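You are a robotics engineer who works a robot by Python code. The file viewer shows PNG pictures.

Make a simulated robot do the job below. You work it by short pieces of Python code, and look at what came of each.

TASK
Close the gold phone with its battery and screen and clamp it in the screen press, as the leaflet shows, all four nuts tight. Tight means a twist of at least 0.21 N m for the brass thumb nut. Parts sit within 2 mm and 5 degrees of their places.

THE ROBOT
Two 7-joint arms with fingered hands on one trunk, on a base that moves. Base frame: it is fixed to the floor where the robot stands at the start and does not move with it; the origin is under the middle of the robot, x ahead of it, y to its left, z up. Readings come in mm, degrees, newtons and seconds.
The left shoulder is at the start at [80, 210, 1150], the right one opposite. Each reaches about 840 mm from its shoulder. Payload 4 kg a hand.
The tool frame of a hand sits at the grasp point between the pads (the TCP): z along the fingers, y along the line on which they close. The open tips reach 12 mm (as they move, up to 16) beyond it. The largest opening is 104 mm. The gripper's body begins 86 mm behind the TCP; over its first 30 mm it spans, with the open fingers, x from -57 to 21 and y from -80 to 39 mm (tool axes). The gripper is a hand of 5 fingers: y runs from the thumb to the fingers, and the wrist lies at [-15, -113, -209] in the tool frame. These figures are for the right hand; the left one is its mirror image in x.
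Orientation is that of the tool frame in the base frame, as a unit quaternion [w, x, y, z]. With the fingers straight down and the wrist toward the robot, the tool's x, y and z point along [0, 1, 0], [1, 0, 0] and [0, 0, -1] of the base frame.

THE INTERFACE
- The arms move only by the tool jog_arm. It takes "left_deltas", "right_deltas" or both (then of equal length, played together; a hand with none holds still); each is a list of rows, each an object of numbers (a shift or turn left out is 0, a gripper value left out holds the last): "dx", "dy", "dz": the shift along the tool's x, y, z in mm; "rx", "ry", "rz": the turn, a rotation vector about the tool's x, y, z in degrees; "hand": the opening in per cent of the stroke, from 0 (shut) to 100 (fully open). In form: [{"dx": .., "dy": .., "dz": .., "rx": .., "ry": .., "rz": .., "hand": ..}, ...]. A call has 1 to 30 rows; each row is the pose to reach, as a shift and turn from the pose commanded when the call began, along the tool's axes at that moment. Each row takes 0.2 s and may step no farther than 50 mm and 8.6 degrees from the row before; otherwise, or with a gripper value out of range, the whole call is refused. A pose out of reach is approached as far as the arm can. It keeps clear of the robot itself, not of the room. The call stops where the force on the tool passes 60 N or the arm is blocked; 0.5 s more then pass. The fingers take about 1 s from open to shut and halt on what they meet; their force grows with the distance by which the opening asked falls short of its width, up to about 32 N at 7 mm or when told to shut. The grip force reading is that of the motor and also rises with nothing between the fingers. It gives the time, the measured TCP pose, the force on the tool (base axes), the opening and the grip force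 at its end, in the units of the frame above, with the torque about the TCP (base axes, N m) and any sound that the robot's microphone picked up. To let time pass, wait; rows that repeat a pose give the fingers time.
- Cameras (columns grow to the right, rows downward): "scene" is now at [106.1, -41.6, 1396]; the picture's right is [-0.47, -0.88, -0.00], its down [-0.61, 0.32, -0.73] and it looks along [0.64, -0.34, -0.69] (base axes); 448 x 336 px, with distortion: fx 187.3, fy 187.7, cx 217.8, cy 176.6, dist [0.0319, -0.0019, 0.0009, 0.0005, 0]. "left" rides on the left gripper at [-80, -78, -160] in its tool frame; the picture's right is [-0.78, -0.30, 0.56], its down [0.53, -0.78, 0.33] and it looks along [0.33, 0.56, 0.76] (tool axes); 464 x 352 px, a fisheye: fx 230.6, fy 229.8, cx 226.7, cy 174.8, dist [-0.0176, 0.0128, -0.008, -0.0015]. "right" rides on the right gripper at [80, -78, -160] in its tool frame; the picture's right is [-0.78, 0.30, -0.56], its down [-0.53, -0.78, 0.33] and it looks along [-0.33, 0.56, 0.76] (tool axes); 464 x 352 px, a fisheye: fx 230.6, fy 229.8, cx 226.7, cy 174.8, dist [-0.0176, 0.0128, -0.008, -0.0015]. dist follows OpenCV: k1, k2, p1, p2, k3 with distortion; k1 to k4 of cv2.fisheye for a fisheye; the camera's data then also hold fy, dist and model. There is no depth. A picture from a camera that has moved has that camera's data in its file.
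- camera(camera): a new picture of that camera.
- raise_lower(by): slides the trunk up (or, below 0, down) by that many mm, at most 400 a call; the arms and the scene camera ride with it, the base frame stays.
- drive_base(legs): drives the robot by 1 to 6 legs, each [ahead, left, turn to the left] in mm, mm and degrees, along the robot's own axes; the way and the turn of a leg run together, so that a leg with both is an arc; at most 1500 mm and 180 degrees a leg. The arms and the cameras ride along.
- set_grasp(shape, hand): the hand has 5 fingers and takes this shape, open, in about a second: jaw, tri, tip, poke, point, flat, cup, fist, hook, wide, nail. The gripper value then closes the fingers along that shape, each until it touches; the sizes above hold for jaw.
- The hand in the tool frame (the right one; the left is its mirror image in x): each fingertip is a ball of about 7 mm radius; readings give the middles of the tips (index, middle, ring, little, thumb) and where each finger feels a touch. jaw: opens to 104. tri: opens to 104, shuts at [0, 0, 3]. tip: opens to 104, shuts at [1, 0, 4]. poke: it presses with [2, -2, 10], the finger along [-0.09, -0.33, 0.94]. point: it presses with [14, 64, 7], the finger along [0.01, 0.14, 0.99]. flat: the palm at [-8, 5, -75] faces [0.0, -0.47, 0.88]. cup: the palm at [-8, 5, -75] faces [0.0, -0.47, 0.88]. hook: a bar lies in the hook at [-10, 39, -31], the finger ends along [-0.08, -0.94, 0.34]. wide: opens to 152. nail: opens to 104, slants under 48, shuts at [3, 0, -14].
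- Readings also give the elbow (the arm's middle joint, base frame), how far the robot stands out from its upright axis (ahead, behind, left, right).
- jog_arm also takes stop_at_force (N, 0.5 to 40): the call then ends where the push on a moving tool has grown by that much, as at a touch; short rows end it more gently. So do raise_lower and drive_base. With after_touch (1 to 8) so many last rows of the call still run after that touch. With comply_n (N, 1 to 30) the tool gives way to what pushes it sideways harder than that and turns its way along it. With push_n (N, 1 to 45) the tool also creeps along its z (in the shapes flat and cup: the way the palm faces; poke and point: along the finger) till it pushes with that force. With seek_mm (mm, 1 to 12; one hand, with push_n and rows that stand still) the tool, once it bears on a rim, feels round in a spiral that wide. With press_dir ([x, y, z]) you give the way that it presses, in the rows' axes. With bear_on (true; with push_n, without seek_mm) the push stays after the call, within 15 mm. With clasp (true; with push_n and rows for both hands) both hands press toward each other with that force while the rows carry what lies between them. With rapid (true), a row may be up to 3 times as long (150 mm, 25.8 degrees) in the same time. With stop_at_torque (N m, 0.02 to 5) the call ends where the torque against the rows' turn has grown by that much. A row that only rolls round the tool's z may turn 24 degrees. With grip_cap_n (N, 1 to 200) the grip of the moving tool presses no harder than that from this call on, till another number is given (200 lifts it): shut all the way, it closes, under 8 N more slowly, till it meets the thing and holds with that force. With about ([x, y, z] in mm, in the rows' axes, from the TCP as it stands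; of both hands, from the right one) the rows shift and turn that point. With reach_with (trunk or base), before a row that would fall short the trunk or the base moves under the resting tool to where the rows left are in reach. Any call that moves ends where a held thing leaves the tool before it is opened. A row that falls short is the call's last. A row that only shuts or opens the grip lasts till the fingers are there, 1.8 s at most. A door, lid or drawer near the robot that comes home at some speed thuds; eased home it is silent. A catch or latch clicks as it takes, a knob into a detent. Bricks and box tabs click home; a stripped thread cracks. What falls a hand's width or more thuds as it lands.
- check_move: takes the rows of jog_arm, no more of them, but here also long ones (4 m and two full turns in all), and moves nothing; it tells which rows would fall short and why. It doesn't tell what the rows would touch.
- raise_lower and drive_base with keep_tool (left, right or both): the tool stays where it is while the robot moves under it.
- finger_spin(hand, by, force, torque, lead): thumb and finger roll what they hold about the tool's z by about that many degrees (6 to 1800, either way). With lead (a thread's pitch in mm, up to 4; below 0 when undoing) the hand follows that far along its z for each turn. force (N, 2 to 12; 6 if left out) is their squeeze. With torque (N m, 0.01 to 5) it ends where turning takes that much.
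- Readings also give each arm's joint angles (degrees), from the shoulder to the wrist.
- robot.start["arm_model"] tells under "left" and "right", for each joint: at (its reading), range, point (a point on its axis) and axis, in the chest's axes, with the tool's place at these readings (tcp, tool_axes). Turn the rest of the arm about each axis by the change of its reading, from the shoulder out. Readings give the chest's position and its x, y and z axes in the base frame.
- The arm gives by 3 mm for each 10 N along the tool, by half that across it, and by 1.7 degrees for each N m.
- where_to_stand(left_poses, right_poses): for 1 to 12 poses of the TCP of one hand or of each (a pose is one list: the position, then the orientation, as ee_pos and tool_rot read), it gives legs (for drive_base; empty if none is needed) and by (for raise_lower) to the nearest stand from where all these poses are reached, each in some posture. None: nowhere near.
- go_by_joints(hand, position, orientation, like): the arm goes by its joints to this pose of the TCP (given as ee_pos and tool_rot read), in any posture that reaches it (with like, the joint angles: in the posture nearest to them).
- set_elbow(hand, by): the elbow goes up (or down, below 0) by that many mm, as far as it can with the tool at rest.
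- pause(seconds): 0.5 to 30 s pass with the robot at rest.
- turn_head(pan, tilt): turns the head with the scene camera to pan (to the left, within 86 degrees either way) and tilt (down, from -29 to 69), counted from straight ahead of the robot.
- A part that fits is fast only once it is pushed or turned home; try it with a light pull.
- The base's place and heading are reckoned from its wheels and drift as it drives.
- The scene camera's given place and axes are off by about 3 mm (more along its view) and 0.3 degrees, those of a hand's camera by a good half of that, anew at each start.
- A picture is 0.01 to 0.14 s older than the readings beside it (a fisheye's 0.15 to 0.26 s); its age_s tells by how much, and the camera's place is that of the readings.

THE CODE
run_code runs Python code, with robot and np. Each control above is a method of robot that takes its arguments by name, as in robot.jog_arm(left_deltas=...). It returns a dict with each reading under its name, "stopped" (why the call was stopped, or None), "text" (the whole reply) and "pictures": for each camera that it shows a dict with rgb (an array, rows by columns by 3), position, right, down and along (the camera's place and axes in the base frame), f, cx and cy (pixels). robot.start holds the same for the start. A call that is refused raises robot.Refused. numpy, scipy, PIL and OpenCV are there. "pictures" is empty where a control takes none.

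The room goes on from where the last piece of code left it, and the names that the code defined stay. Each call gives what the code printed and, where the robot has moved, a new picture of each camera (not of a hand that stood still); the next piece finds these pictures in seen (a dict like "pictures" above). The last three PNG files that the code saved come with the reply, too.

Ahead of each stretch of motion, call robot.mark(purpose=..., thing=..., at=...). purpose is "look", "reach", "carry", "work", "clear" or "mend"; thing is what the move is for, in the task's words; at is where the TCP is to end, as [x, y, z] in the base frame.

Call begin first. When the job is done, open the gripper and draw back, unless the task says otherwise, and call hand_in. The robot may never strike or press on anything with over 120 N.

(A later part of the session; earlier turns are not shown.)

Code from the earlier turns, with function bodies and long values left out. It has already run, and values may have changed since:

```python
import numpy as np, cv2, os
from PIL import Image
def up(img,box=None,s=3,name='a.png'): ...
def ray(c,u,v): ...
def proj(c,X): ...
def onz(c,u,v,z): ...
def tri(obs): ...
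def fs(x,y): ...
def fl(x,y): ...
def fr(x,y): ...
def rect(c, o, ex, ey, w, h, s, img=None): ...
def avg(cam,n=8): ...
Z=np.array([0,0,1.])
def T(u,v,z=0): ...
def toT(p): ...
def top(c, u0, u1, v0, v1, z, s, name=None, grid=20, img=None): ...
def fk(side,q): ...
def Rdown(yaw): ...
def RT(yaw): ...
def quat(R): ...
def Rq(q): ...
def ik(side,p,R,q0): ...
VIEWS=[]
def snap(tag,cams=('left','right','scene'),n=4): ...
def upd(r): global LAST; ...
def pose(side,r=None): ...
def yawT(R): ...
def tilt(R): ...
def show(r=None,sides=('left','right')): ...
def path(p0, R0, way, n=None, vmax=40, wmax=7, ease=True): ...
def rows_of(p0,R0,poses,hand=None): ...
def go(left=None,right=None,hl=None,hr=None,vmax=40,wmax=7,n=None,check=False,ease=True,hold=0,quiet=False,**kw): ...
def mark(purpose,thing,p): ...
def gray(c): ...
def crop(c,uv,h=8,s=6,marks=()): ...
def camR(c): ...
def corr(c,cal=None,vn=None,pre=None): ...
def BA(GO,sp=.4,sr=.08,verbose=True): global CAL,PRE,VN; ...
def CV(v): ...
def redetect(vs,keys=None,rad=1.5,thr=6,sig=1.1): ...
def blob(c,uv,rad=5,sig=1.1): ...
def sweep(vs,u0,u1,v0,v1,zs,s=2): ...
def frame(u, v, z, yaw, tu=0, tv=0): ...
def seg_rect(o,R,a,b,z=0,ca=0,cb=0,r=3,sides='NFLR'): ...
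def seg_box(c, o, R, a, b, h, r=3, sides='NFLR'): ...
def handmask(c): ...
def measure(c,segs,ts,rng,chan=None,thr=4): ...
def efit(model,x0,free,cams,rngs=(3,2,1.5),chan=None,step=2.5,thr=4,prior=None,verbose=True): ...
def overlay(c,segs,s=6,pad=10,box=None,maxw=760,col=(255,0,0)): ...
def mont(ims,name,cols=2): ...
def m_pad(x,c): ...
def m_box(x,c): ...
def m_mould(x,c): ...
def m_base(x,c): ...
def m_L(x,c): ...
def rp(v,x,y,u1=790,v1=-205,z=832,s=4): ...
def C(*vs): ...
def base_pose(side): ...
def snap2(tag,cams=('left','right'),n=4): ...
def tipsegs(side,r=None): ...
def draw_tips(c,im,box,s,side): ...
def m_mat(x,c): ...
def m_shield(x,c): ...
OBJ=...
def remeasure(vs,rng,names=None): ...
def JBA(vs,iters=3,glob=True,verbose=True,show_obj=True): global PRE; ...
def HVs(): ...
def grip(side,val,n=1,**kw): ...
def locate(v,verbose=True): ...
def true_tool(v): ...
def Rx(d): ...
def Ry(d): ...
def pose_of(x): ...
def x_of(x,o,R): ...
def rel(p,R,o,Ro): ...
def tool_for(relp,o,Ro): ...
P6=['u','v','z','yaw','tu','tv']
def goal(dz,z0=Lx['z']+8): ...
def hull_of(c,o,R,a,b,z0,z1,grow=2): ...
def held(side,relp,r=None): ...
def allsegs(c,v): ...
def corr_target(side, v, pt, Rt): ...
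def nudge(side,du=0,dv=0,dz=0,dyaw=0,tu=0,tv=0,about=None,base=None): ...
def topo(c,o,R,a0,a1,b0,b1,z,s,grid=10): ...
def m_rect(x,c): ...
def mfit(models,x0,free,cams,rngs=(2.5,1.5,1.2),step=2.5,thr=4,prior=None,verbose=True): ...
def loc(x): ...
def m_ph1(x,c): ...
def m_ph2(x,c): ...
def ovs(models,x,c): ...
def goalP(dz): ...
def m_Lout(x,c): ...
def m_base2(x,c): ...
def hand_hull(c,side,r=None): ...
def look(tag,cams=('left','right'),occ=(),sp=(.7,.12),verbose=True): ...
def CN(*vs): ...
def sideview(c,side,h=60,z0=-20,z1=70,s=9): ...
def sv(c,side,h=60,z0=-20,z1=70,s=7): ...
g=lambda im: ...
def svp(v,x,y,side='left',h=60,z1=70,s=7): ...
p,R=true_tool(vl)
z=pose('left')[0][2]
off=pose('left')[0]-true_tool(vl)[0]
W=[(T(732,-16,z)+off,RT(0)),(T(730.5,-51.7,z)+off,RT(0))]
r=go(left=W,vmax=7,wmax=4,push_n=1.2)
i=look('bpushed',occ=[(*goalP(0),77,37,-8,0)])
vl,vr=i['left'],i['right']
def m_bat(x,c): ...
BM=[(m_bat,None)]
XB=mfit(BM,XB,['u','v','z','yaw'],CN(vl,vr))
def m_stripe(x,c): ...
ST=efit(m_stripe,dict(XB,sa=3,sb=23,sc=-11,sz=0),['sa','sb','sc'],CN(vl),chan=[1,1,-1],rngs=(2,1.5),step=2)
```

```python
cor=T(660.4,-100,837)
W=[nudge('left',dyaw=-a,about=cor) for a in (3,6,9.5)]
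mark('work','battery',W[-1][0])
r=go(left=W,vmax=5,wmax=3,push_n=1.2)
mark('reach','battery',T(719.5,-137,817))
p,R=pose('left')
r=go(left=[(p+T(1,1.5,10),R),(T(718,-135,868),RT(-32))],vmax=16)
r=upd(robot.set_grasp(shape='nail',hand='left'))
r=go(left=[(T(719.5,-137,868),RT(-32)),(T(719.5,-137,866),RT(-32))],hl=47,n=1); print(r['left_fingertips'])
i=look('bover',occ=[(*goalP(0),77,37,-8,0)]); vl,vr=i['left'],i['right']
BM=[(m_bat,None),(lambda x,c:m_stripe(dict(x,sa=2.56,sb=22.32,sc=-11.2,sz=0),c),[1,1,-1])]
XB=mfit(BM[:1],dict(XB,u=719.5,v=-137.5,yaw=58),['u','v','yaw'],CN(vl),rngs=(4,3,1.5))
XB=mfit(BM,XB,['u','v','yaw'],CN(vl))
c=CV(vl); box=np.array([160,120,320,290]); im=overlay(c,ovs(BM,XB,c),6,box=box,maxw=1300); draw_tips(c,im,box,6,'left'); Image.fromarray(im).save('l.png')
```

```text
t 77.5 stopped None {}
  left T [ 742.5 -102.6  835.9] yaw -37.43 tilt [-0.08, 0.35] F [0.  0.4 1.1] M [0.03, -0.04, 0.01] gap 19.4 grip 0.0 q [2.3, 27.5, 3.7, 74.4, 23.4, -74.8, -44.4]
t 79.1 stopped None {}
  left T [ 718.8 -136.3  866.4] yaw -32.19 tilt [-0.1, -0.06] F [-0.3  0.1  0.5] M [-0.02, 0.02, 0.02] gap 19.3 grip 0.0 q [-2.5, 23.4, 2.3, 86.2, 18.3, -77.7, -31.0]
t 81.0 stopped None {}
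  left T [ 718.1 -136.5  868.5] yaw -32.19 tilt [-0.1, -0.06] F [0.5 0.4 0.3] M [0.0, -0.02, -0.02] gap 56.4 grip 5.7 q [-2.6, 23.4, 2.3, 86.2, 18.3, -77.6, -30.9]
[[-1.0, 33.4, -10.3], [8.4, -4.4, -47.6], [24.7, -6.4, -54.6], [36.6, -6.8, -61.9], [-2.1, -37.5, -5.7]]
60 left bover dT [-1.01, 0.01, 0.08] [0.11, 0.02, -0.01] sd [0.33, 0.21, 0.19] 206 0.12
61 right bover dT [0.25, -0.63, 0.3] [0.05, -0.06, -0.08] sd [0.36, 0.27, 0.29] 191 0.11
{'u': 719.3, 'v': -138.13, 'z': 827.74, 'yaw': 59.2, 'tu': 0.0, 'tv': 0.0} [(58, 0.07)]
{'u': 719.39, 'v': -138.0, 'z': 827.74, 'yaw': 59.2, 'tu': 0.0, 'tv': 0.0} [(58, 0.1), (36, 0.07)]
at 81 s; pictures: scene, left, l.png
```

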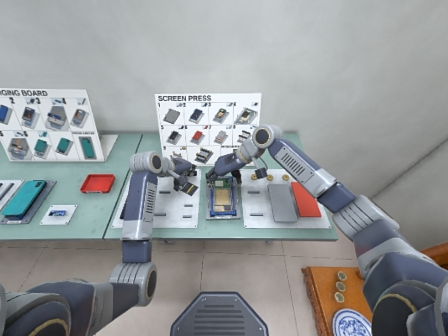

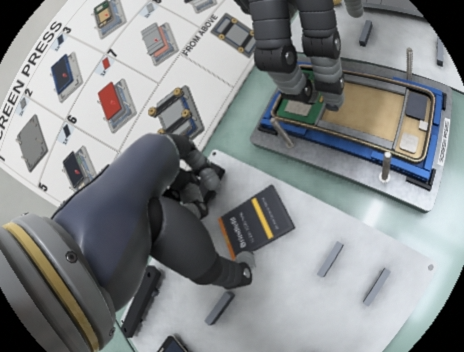

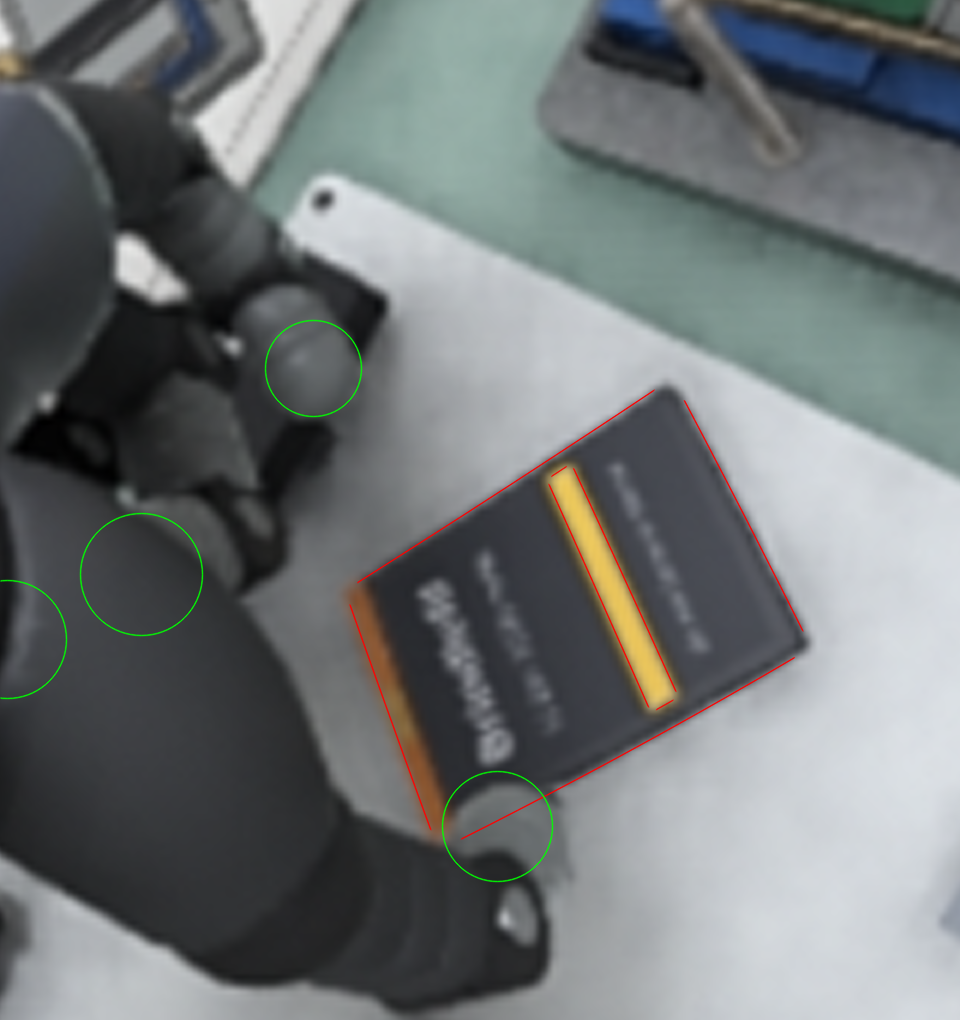

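```python
def bat_tool(z,x=None):
    x=x or XB; R=RT(x['yaw']-90); return T(x['u'],x['v'],z)-R@np.array([-1,.3,0]),R
pt,Rt=corr_target('left',vl,*bat_tool(827))
r=go(left=[(pt,Rt)],hl=48.5,vmax=14,hold=2); print(r['left_fingertips'])
i=look('bover2',('left',),occ=[(*goalP(0),77,37,-8,0)]); vl=i['left']
XB=mfit(BM,XB,['u','v','yaw'],CN(vl))
p,R=true_tool(vl); print('battery in tool',rel(p,R,*pose_of(XB))[0],XB['yaw']-90-yawT(R),tilt(R))
c=CV(vl); box=np.array([170,130,310,290]); im=overlay(c,ovs(BM,XB,c),7,box=box,maxw=1300); draw_tips(c,im,box,7,'left'); Image.fromarray(im).save('l.png')
```

```text
t 82.7 stopped None {}
  left T [ 722.1 -137.4  825.9] yaw -30.55 tilt [0.29, -0.22] F [-0.5 -0.3  0.8] M [0.0, -0.02, -0.01] gap 50.3 grip 0.0 q [-3.0, 20.7, 2.3, 81.3, 18.1, -69.4, -31.6]
[[-1.5, 32.2, -12.2], [8.4, -4.4, -47.6], [24.7, -6.4, -54.6], [36.6, -6.8, -61.9], [-0.2, -32.6, -12.8]]
62 left bover2 dT [0.24, -0.21, 0.38] [-0.01, -0.06, 0.22] sd [0.31, 0.22, 0.24] 152 0.09
{'u': 719.15, 'v': -137.99, 'z': 827.74, 'yaw': 59.41, 'tu': 0.0, 'tv': 0.0} [(55, 0.11), (42, 0.1)]
battery in tool [-2.4 -2.4 -1.4] -0.26328921149044504 [ 0.4 -0.2]
at 83 s; pictures: scene, left, l.png
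```

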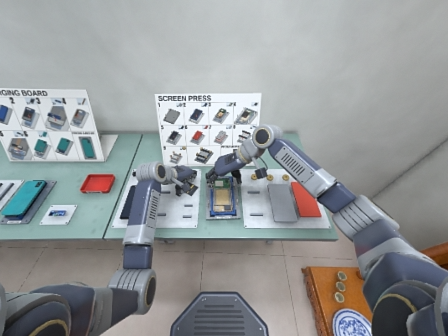

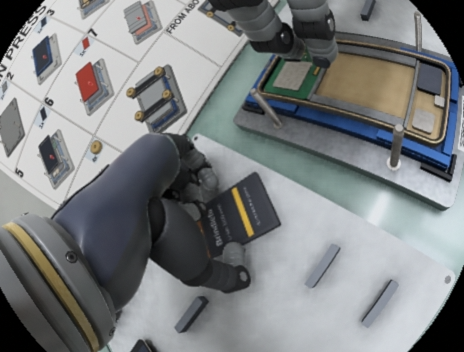

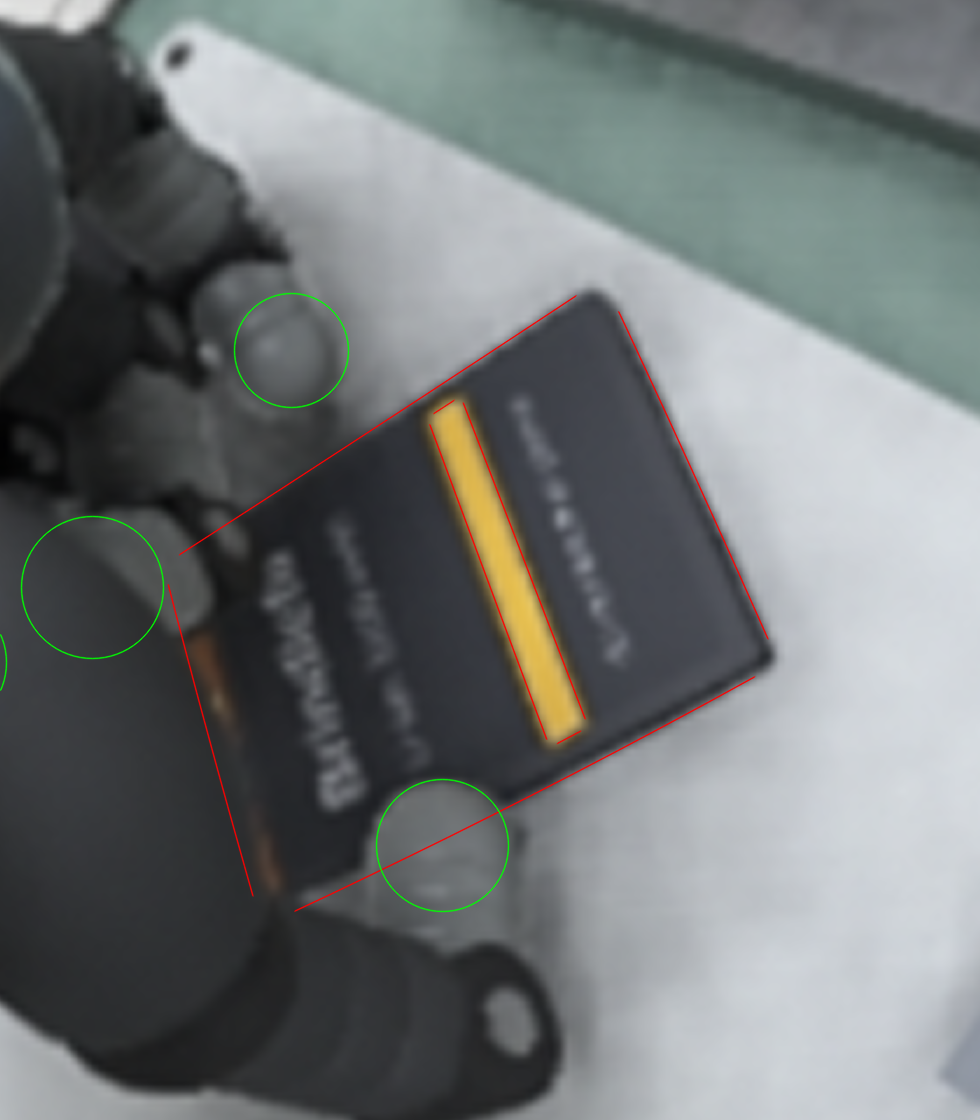

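```python
p,R=pose('left'); d=R@np.array([-1.4,-2.2,0])
r=go(left=[(p+d-1.5*Z,R),(p+d-5*Z,R)],vmax=2.5,stop_at_force=2.5)
r=upd(robot.jog_arm(left_deltas=[{}]*6,push_n=3)); show(r,('left',)); print(r['left_fingertips'],r.get('left_touch'),r.get('left_mean force'))
i=look('bdown',('left',),occ=[(*goalP(0),77,37,-8,0)]); vl=i['left']
XB=mfit(BM,XB,['u','v','yaw'],CN(vl))
p,R=true_tool(vl); print(toT(p),'battery in tool',rel(p,R,*pose_of(XB))[0],XB['yaw']-90-yawT(R),tilt(R))
c=CV(vl); box=np.array([170,130,310,290]); im=overlay(c,ovs(BM,XB,c),7,box=box,maxw=1300); draw_tips(c,im,box,7,'left'); Image.fromarray(g(im)).save('l.png')
```

```text
t 83.9 stopped None {}
  left T [ 719.5 -137.6  821.4] yaw -30.55 tilt [0.29, -0.22] F [ 0.4 -0.5 -0.5] M [0.05, 0.02, 0.0] gap 50.3 grip 0.0 q [-3.1, 19.9, 2.3, 81.2, 18.2, -68.7, -31.8]
t 85.3 stopped None {}
  left T [ 720.1 -138.3  819.9] yaw -30.55 tilt [0.32, -0.06] F [-0.4  1.   4.2] M [0.07, 0.05, -0.01] gap 50.3 grip 0.0 q [-3.1, 19.9, 2.3, 81.0, 18.1, -68.4, -31.8]
[[-1.5, 32.2, -12.2], [8.4, -4.4, -47.6], [24.7, -6.4, -54.6], [36.6, -6.8, -61.9], [-0.2, -32.6, -12.8]] [None, None, None, None, [3.0, -28.3, -4.0]] [-0.35, 0.18, 2.33]
63 left bdown dT [0.11, 0.24, -0.53] [0.06, 0.03, 0.13] sd [0.28, 0.2, 0.23] 160 0.09
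{'u': 719.34, 'v': -138.02, 'z': 827.74, 'yaw': 59.28, 'tu': 0.0, 'tv': 0.0} [(52, 0.12), (42, 0.11)]
[ 720.  -137.6  819.3] battery in tool [-0.7 -0.3 -8.4] -0.3016400243174182 [ 0.3 -0. ]
at 85 s; pictures: scene, left, l.png
```

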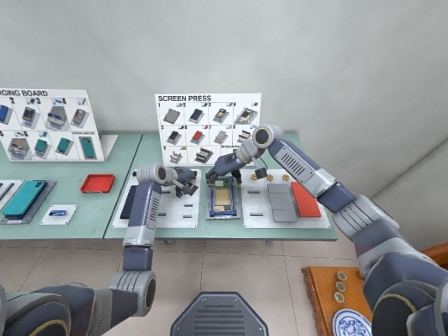

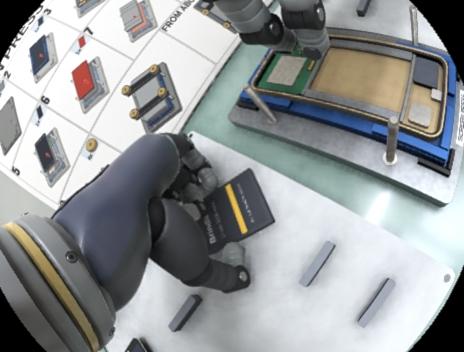

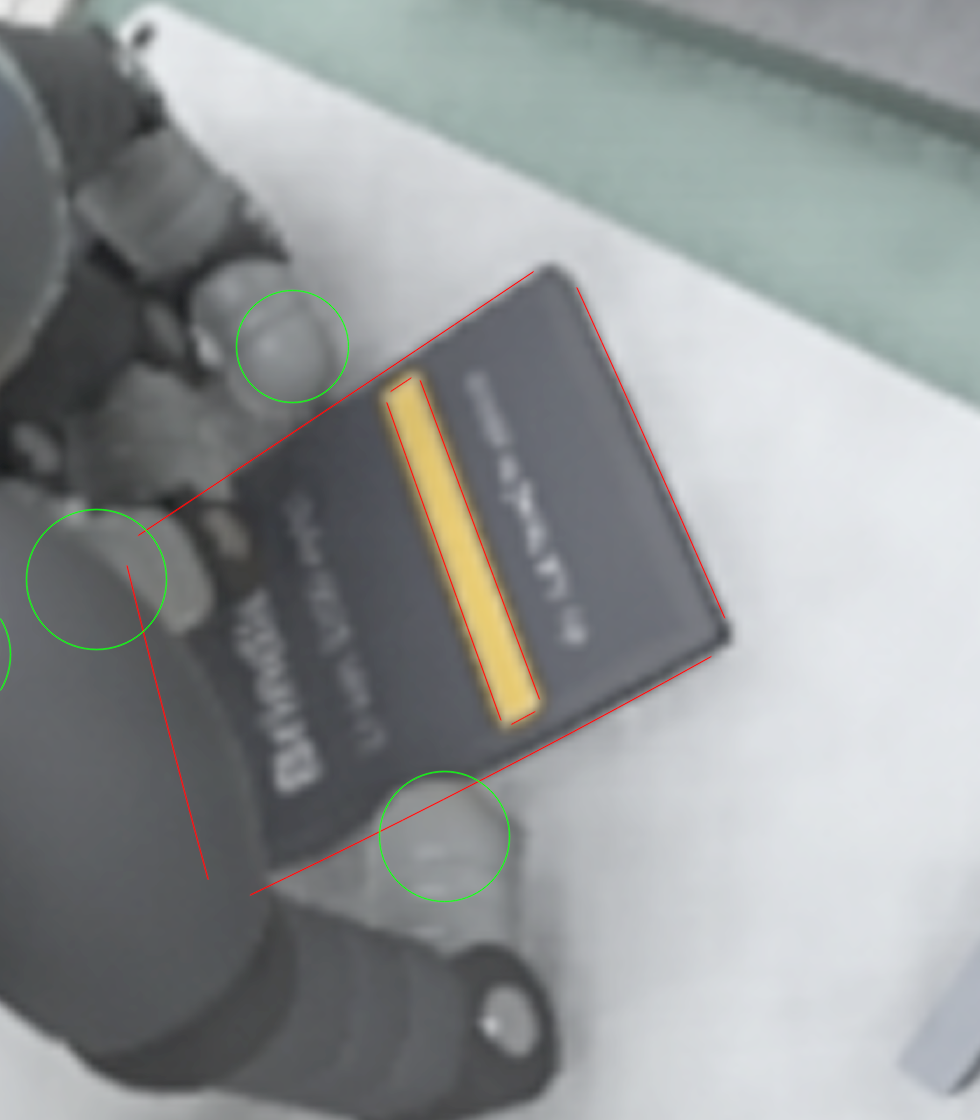

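```python
r=upd(robot.jog_arm(left_deltas=[{'rx':.7},{'rx':1.4},{'rx':2},{'rx':2},{'rx':2},{'rx':2}],about=[0,-28,-4],push_n=3)); show(r,('left',)); print(r['left_fingertips'],r.get('left_touch'),r.get('left_mean force'))
```

```text
t 86.9 stopped None {}
  left T [ 720.4 -138.3  820.2] yaw -30.55 tilt [-0.93, 0.75] F [-0.1 -0.4  3.3] M [-0.1, -0.13, -0.01] gap 50.3 grip 0.2 q [-3.3, 21.0, 2.0, 80.3, 16.9, -69.8, -30.9]
[[-1.5, 32.2, -12.2], [8.4, -4.4, -47.6], [24.7, -6.4, -54.6], [36.6, -6.8, -61.9], [-0.2, -32.6, -12.8]] [[-3.5, 29.6, -3.7], None, None, None, None] [-0.05, 0.34, 3.25]
at 87 s; pictures: scene
```

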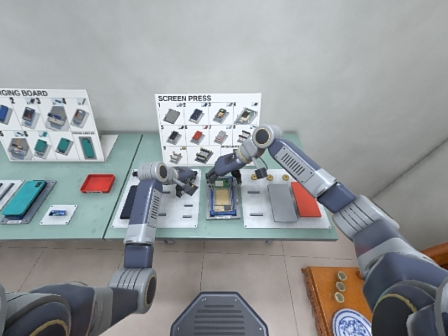

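```python
r=upd(robot.jog_arm(left_deltas=[{'rx':-.7},{'rx':-1.5},{'rx':-1.5},{'rx':-1.5},{'rx':-1.5}],about=[0,0,-4],push_n=3.5)); show(r,('left',)); print(r['left_fingertips'],r.get('left_touch'),r.get('left_mean force'))
```

```text
t 88.3 stopped None {}
  left T [ 720.3 -138.6  820.2] yaw -30.66 tilt [0.09, 0.06] F [-0.1  1.2  2.7] M [-0.04, 0.0, 0.0] gap 50.8 grip 0.1 q [-3.2, 20.2, 2.2, 80.8, 17.9, -68.7, -31.6]
[[0.2, 33.3, -12.1], [8.4, -4.4, -47.6], [24.7, -6.4, -54.6], [36.6, -6.8, -61.9], [-0.2, -32.6, -12.8]] [[-3.7, 30.2, -4.3], None, None, None, [2.6, -29.0, -4.7]] [-0.94, 0.54, 2.8]
at 88 s; pictures: scene
```

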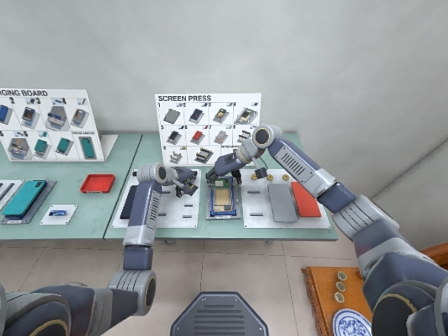

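```python
r=upd(robot.jog_arm(left_deltas=[{'hand':45}]+[{}]*5,push_n=3,grip_cap_n=5)); show(r,('left',)); print(r['left_fingertips'],r.get('left_touch'),r.get('left_mean force'))
r=upd(robot.jog_arm(left_deltas=[{'hand':0}]+[{}]*2,push_n=3,grip_cap_n=5)); show(r,('left',)); print(r['left_fingertips'],r.get('left_touch'),r.get('left_mean force'))
i=look('bgrip',('left',),occ=[(*goalP(0),77,37,-8,0)]); vl=i['left']
x=mfit(BM,XB,P6,CN(vl))
c=CV(vl); box=np.array([170,130,310,290]); im=overlay(c,ovs(BM,x,c),7,box=box,maxw=1300); Image.fromarray(g(im)).save('l.png')
```

```text
t 90.0 stopped None {}
  left T [ 718.8 -138.   818.2] yaw -30.55 tilt [-0.13, 0.19] F [-0.9 -0.1  2.2] M [-0.01, 0.0, -0.03] gap 44.8 grip 1.4 q [-3.2, 20.2, 2.2, 80.5, 17.8, -68.6, -31.6]
[[-1.0, 30.3, -14.5], [9.3, -3.9, -49.8], [24.9, -5.9, -59.3], [36.6, -7.2, -64.7], [-0.6, -29.5, -15.3]] [[-1.7, 25.0, -9.2], None, None, None, [-1.2, -24.7, -9.7]] [0.04, 0.09, 2.16]
t 91.2 stopped None {}
  left T [ 718.9 -138.1  818.4] yaw -30.55 tilt [-0.29, 0.22] F [-0.3 -0.5  3.3] M [0.02, 0.02, 0.02] gap 44.0 grip 5.4 q [-3.2, 20.2, 2.2, 80.5, 17.7, -68.6, -31.4]
[[-1.0, 30.3, -14.5], [9.1, -3.5, -56.6], [24.8, -5.4, -62.8], [35.5, -7.7, -69.3], [-0.6, -29.5, -15.3]] [[0.5, 25.5, -9.2], None, None, None, [0.3, -25.2, -9.7]] [0.21, 0.57, 3.14]
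64 left bgrip dT [0.12, -0.84, -1.02] [-0.02, -0.02, 0.07] sd [0.29, 0.19, 0.23] 151 0.09
{'u': 719.18, 'v': -138.63, 'z': 828.96, 'yaw': 59.73, 'tu': 1.09, 'tv': -0.44} [(53, 0.06), (42, 0.1)]
at 91 s; pictures: scene, left, l.png
```

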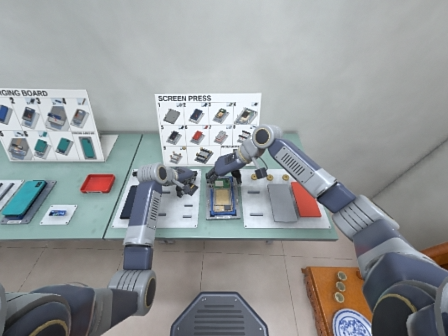

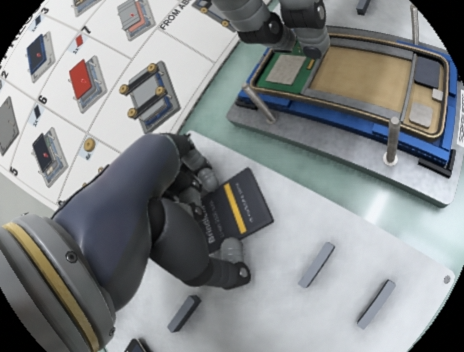

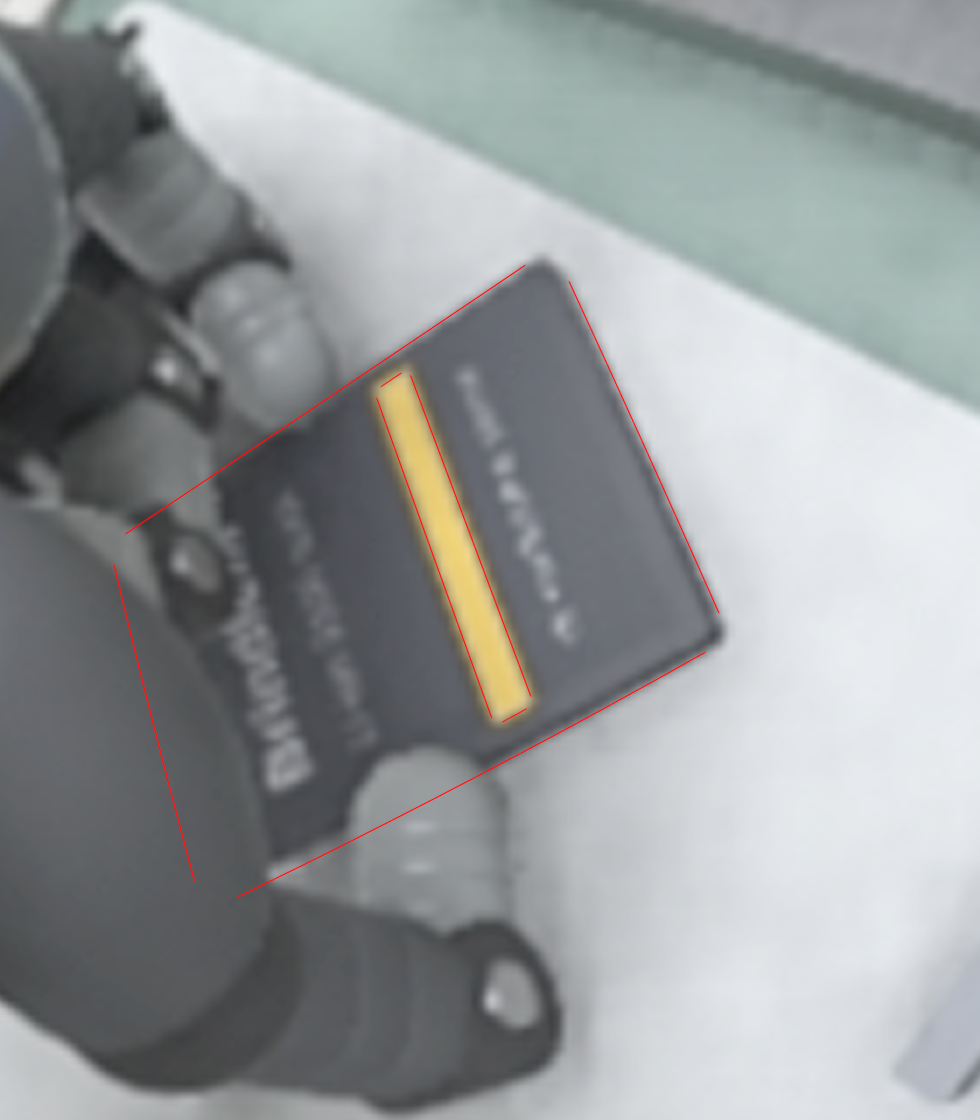

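```python
mark('carry','battery',T(665,-280,840))
r=go(left=[nudge('left',0,0,9)],vmax=3,hold=2); print(r['left_fingertips'],r.get('left_touch'),r.get('left_mean force'))
i=look('blift',('left',),occ=[(*goalP(0),77,37,-8,0)]); vl=i['left']
x=mfit(BM,dict(XB,z=XB['z']+8),P6,CN(vl),rngs=(4,2.5,1.5))
p,R=true_tool(vl); print(toT(p),'battery in tool',rel(p,R,*pose_of(x))[0],x['yaw']-90-yawT(R),tilt(R))
c=CV(vl); box=np.array([170,130,310,290]); im=overlay(c,ovs(BM,x,c),7,box=box,maxw=1300); Image.fromarray(g(im)).save('l.png')
```

```text
t 92.7 stopped None {}
  left T [ 719.4 -136.9  824.3] yaw -30.55 tilt [-0.13, 0.19] F [-0.6 -0.3 -0.7] M [0.0, 0.02, 0.0] gap 43.1 grip 5.2 q [-3.1, 20.5, 2.1, 81.6, 17.6, -70.0, -31.1]
[[-2.5, 29.2, -14.0], [8.6, -3.2, -57.1], [25.0, -5.4, -63.9], [37.3, -5.7, -69.1], [-0.9, -30.1, -14.1]] [[3.2, 24.9, -7.4], None, None, None, [1.8, -25.2, -7.1]] [-0.04, -0.08, -0.37]
65 left blift dT [0.2, 0.2, 0.52] [0.03, -0.04, 0.11] sd [0.29, 0.22, 0.23] 163 0.08
{'u': 718.34, 'v': -138.24, 'z': 834.37, 'yaw': 59.58, 'tu': 0.63, 'tv': -9.26} [(54, 0.08), (42, 0.1)]
[ 719.7 -136.4  824.9] battery in tool [-2.2 -0.3 -9.5] 0.02020046190744651 [-0.1  0.2]
at 93 s; pictures: scene, left, l.png
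```

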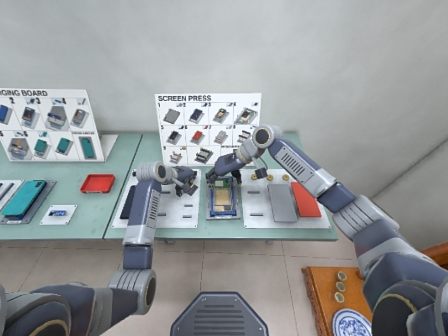

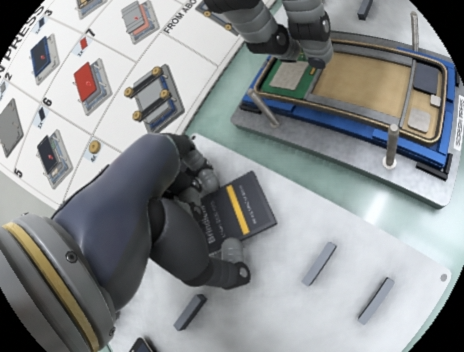

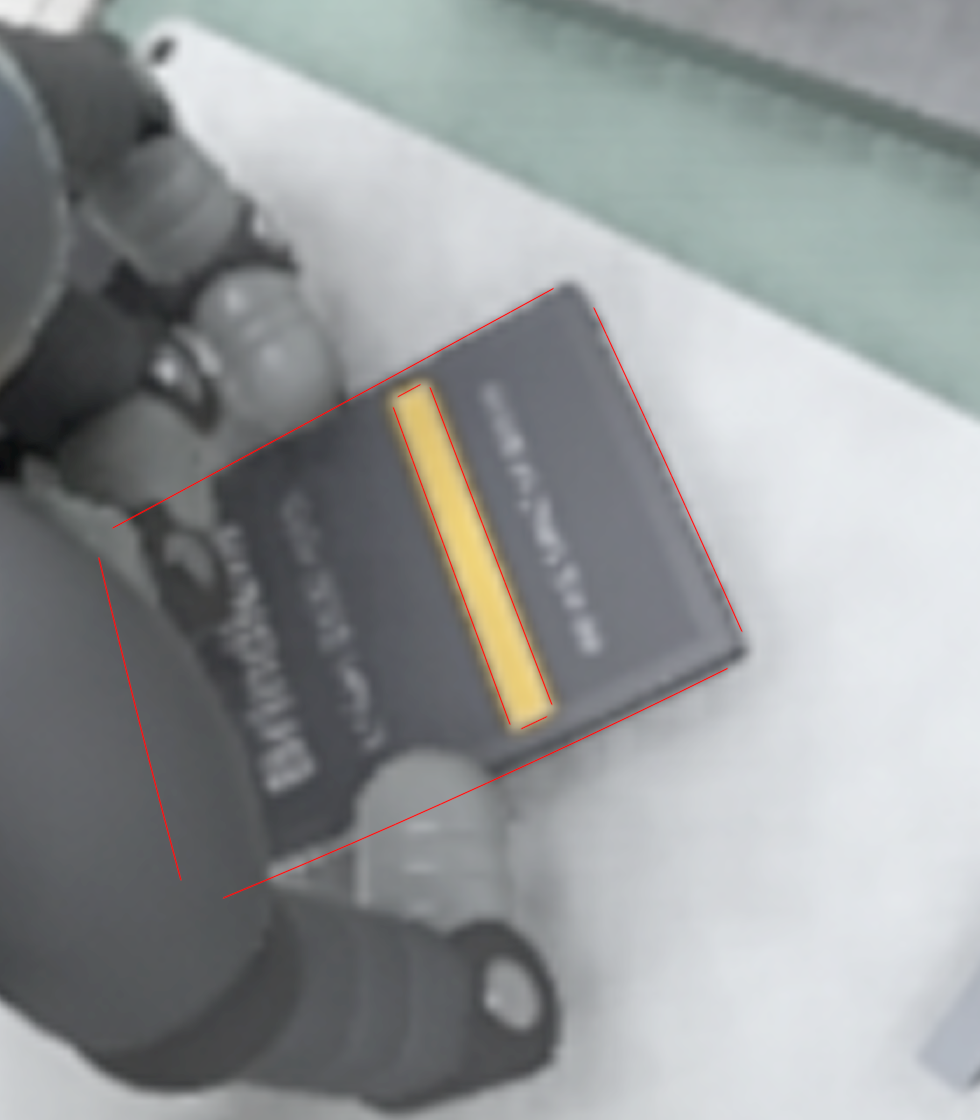

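```python
r=go(left=[nudge('left',0,0,6)],vmax=2.5,hold=2); print(r['left_fingertips'],r.get('left_touch'),r.get('left_mean force'))
i=look('blift2',('left',),occ=[(*goalP(0),77,37,-8,0)]); vl=i['left']
x=mfit(BM,dict(x,z=x['z']+6),P6,CN(vl),rngs=(5,3,1.5))
p,R=true_tool(vl); print(toT(p),'battery in tool',rel(p,R,*pose_of(x))[0],x['yaw']-90-yawT(R),tilt(R))
c=CV(vl); box=np.array([170,130,310,290]); im=overlay(c,ovs(BM,x,c),7,box=box,maxw=1300); Image.fromarray(g(im)).save('l.png')
```

```text
t 94.2 stopped None {}
  left T [ 719.2 -138.1  832.1] yaw -30.55 tilt [-0.13, 0.19] F [1.  0.4 0. ] M [-0.02, 0.0, 0.02] gap 43.6 grip 5.7 q [-3.2, 20.8, 2.1, 82.5, 17.5, -71.1, -30.7]
[[-1.2, 30.3, -13.5], [8.6, -3.2, -57.1], [25.0, -5.4, -63.9], [37.3, -5.7, -69.1], [-0.6, -28.3, -16.3]] [[3.4, 27.4, -7.5], None, None, None, [1.2, -22.7, -7.0]] [-0.25, -0.41, -0.2]
66 left blift2 dT [-0.39, -0.07, 0.28] [0.02, -0.01, 0.11] sd [0.31, 0.24, 0.24] 161 0.09
{'u': 720.32, 'v': -139.93, 'z': 839.52, 'yaw': 60.91, 'tu': 1.24, 'tv': -17.3} [(56, 0.08), (40, 0.06)]
[ 718.8 -137.9  832.4] battery in tool [-1.   2.3 -7.1] 1.352619198055855 [-0.1  0.2]
at 94 s; pictures: scene, left, l.png
```

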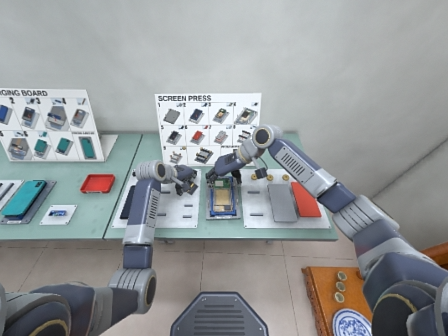

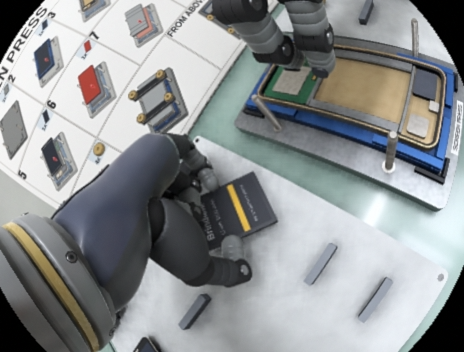

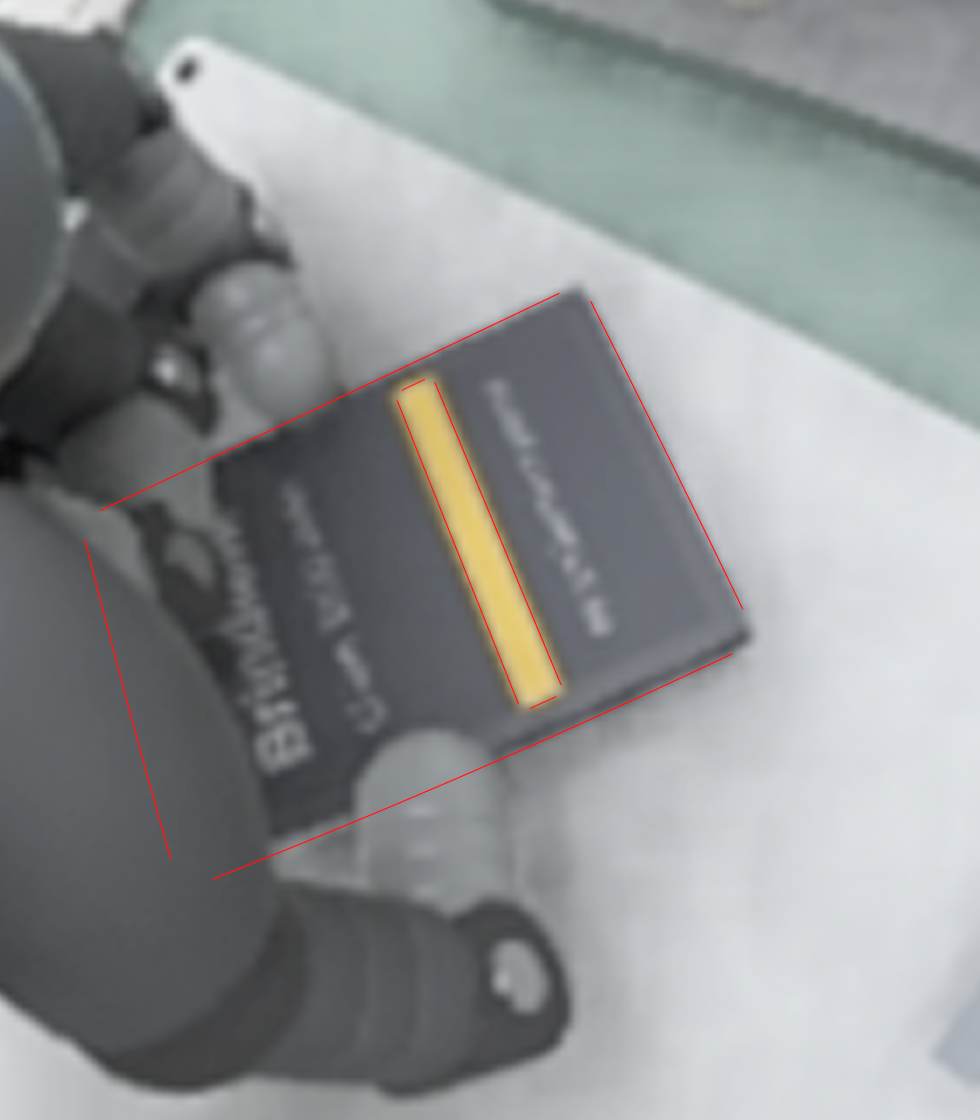

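```python
mark('mend','battery',T(716,-143,818))
r=go(left=[nudge('left',0,0,-13)],vmax=3,stop_at_force=3); print(r['left_fingertips'],r.get('left_touch'))
r=grip('left',46)
i=look('bback',('left',),occ=[(*goalP(0),77,37,-8,0)]); vl=i['left']
XB=mfit(BM,dict(XB),['u','v','yaw'],CN(vl),rngs=(4,3,1.5))
x=mfit(BM,dict(XB),P6,CN(vl))
p,R=true_tool(vl); print(toT(p),'battery in tool',rel(p,R,*pose_of(XB))[0],XB['yaw']-90-yawT(R),tilt(R))
c=CV(vl); box=np.array([170,130,310,290]); im=overlay(c,ovs(BM,XB,c),7,box=box,maxw=1300); Image.fromarray(g(im)).save('l.png')
```

```text
t 95.8 stopped None {}
  left T [ 719.4 -137.5  819.7] yaw -30.55 tilt [-0.06, 0.09] F [-0.6  0.5  3.1] M [0.01, -0.01, 0.04] gap 42.7 grip 4.8 q [-3.2, 20.3, 2.1, 80.8, 17.8, -68.9, -31.4]
[[-1.4, 29.3, -14.0], [8.6, -3.2, -57.1], [25.0, -5.4, -63.9], [37.3, -5.7, -69.1], [-0.4, -29.5, -12.3]] [[2.1, 24.7, -7.5], None, None, None, [2.1, -24.4, -7.4]]
t 96.6 stopped None {}
  left T [ 719.3 -137.   818. ] yaw -30.55 tilt [-0.29, 0.22] F [-0.5 -1.  -0.2] M [0.02, 0.0, 0.04] gap 48.2 grip 0.1 q [-3.2, 20.2, 2.1, 80.7, 17.8, -68.8, -31.4]
  tips [[-2.6, 31.1, -14.3], [8.6, -3.2, -57.1], [25.0, -5.4, -63.9], [37.3, -5.7, -69.1], [0.8, -30.6, -13.9]] {}
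67 left bback dT [0.34, -0.47, -0.53] [-0.0, -0.01, 0.05] sd [0.28, 0.2, 0.22] 161 0.09
{'u': 719.73, 'v': -138.99, 'z': 827.74, 'yaw': 59.55, 'tu': 0.0, 'tv': 0.0} [(53, 0.13), (42, 0.11)]
{'u': 719.0, 'v': -139.09, 'z': 829.01, 'yaw': 59.93, 'tu': 0.96, 'tv': -0.57} [(53, 0.09), (42, 0.09)]
[ 719.7 -137.3  817.5] battery in tool [ -1.4   0.8 -10.3] 0.043336414023638525 [-0.3  0.2]
at 97 s; pictures: scene, left, l.png
```

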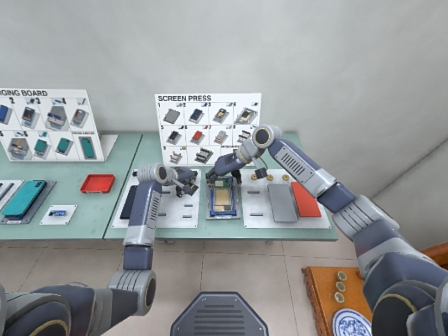

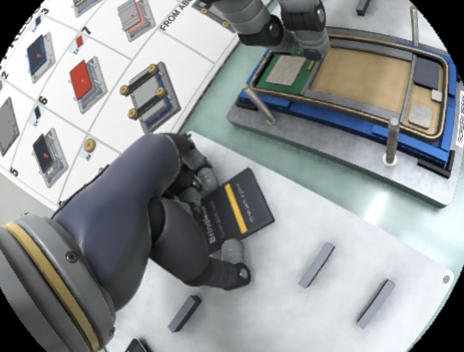

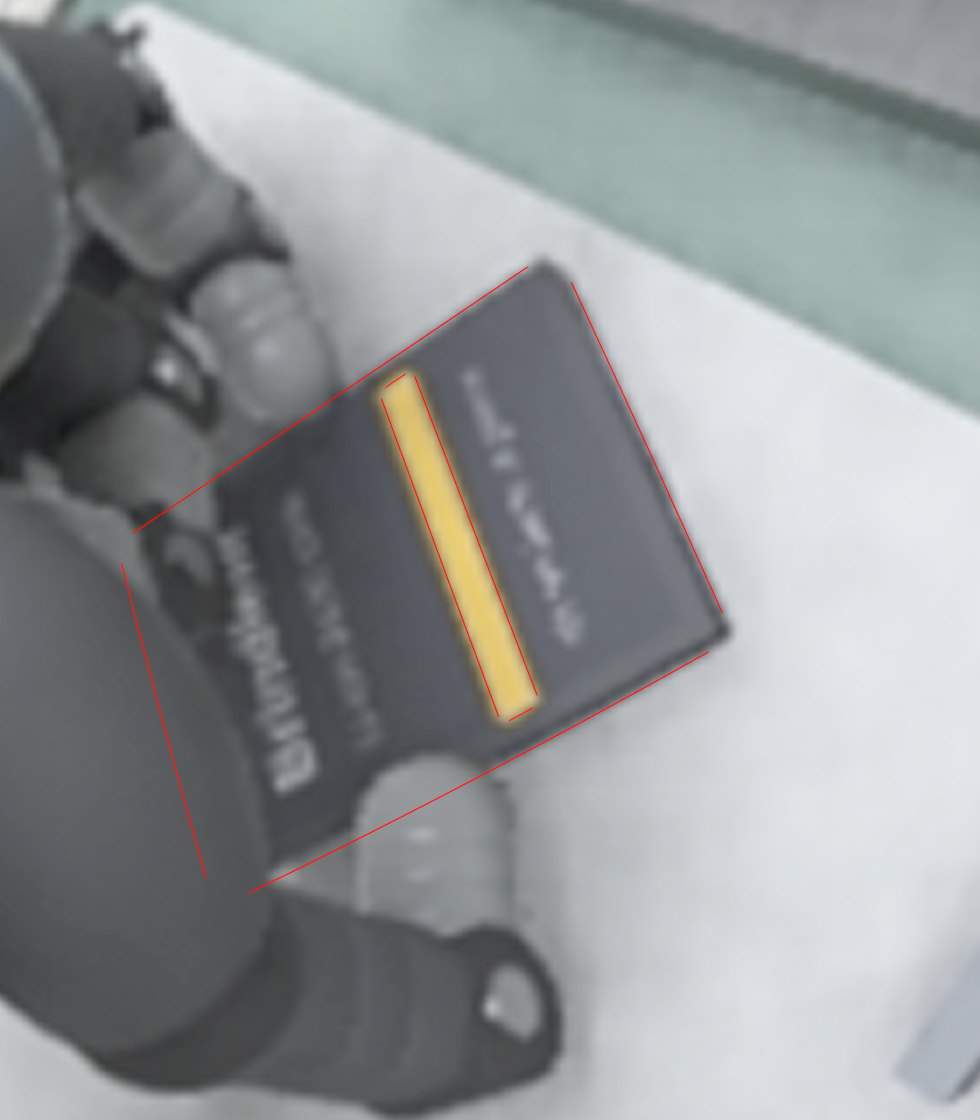

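```python
r=upd(robot.jog_arm(left_deltas=[{'dx':-1.7,'dy':.3,'dz':-.8},{'dx':-3.6,'dy':.6,'dz':-.8},{'dx':-5.2,'dy':.8,'dz':-.5}])); show(r,('left',))
r=upd(robot.jog_arm(left_deltas=[{}]*5,push_n=3.5)); show(r,('left',)); print(r['left_fingertips'],r.get('left_touch'),r.get('left_mean force'))
r=upd(robot.jog_arm(left_deltas=[{'hand':0}]+[{}]*2,push_n=4,grip_cap_n=8)); show(r,('left',)); print(r['left_fingertips'],r.get('left_touch'),r.get('left_mean force'))
mark('carry','battery',T(665,-280,840))
r=go(left=[nudge('left',0,0,16)],vmax=5,hold=1); print(r['left_fingertips'],r.get('left_touch'),r.get('left_mean force'))
i=look('blift3',('left',),occ=[(*goalP(0),77,37,-8,0)]); vl=i['left']
x=mfit(BM,dict(XB,z=XB['z']+14),P6,CN(vl),rngs=(6,4,2.5,1.5))
p,R=true_tool(vl); print(toT(p),'battery in tool',rel(p,R,*pose_of(x))[0],x['yaw']-90-yawT(R),tilt(R))
c=CV(vl); box=np.array([170,130,310,290]); im=overlay(c,ovs(BM,x,c),7,box=box,maxw=1300); Image.fromarray(g(im)).save('l.png')
```

```text
t 97.7 stopped None {}
  left T [ 717.8 -142.5  818.8] yaw -30.55 tilt [-0.13, 0.19] F [ 0.1 -0.5  0.7] M [-0.02, -0.02, -0.01] gap 47.9 grip 0.1 q [-3.7, 19.9, 1.8, 81.1, 17.4, -68.7, -30.5]
t 98.9 stopped None {}
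  left T [ 717.6 -142.7  818. ] yaw -30.55 tilt [-0.19, 0.28] F [-0.7 -1.5  4.4] M [0.08, 0.05, 0.03] gap 47.0 grip 0.1 q [-3.7, 19.9, 1.8, 80.8, 17.4, -68.4, -30.6]
[[-0.4, 30.9, -13.5], [8.4, -3.8, -46.9], [24.9, -6.7, -54.7], [36.0, -7.7, -61.9], [-0.8, -32.2, -13.3]] [None, None, None, None, [2.2, -26.2, -5.7]] [-0.39, -0.18, 2.34]
t 100.0 stopped None {}
  left T [ 717.8 -142.3  817.8] yaw -30.55 tilt [-0.04, 0.25] F [-1.3  0.5  4.3] M [0.02, 0.01, 0.01] gap 43.9 grip 4.7 q [-3.6, 19.9, 1.8, 80.8, 17.6, -68.2, -30.9]
[[-0.9, 29.1, -14.5], [9.2, -3.9, -52.3], [25.5, -7.2, -58.4], [36.0, -8.0, -66.1], [-1.0, -29.8, -15.5]] [[-0.3, 24.8, -9.8], None, None, None, [1.0, -24.7, -8.6]] [-0.48, -0.36, 4.03]
t 101.6 stopped None {}
  left T [ 717.1 -142.   830.4] yaw -30.55 tilt [-0.13, 0.19] F [-0.6 -0.3 -0.9] M [0.04, -0.01, 0.0] gap 43.3 grip 7.7 q [-3.7, 20.5, 1.7, 82.8, 17.1, -70.7, -29.8]
[[-1.6, 30.2, -13.3], [8.8, -3.1, -58.5], [25.0, -4.6, -64.8], [37.5, -6.1, -68.0], [-1.1, -28.9, -13.9]] [[2.9, 25.5, -7.2], None, None, None, [2.5, -23.8, -7.4]] None
68 left blift3 dT [0.23, 0.04, 0.29] [0.02, -0.09, 0.02] sd [0.29, 0.24, 0.23] 167 0.09
{'u': 719.22, 'v': -139.93, 'z': 840.87, 'yaw': 60.2, 'tu': 1.6, 'tv': -3.31} [(48, 0.08), (42, 0.09)]
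[ 717.5 -141.9  830.9] battery in tool [  2.5   0.5 -10. ] 0.729288124983448 [-0.   0.2]
at 102 s; pictures: scene, left, l.png
```

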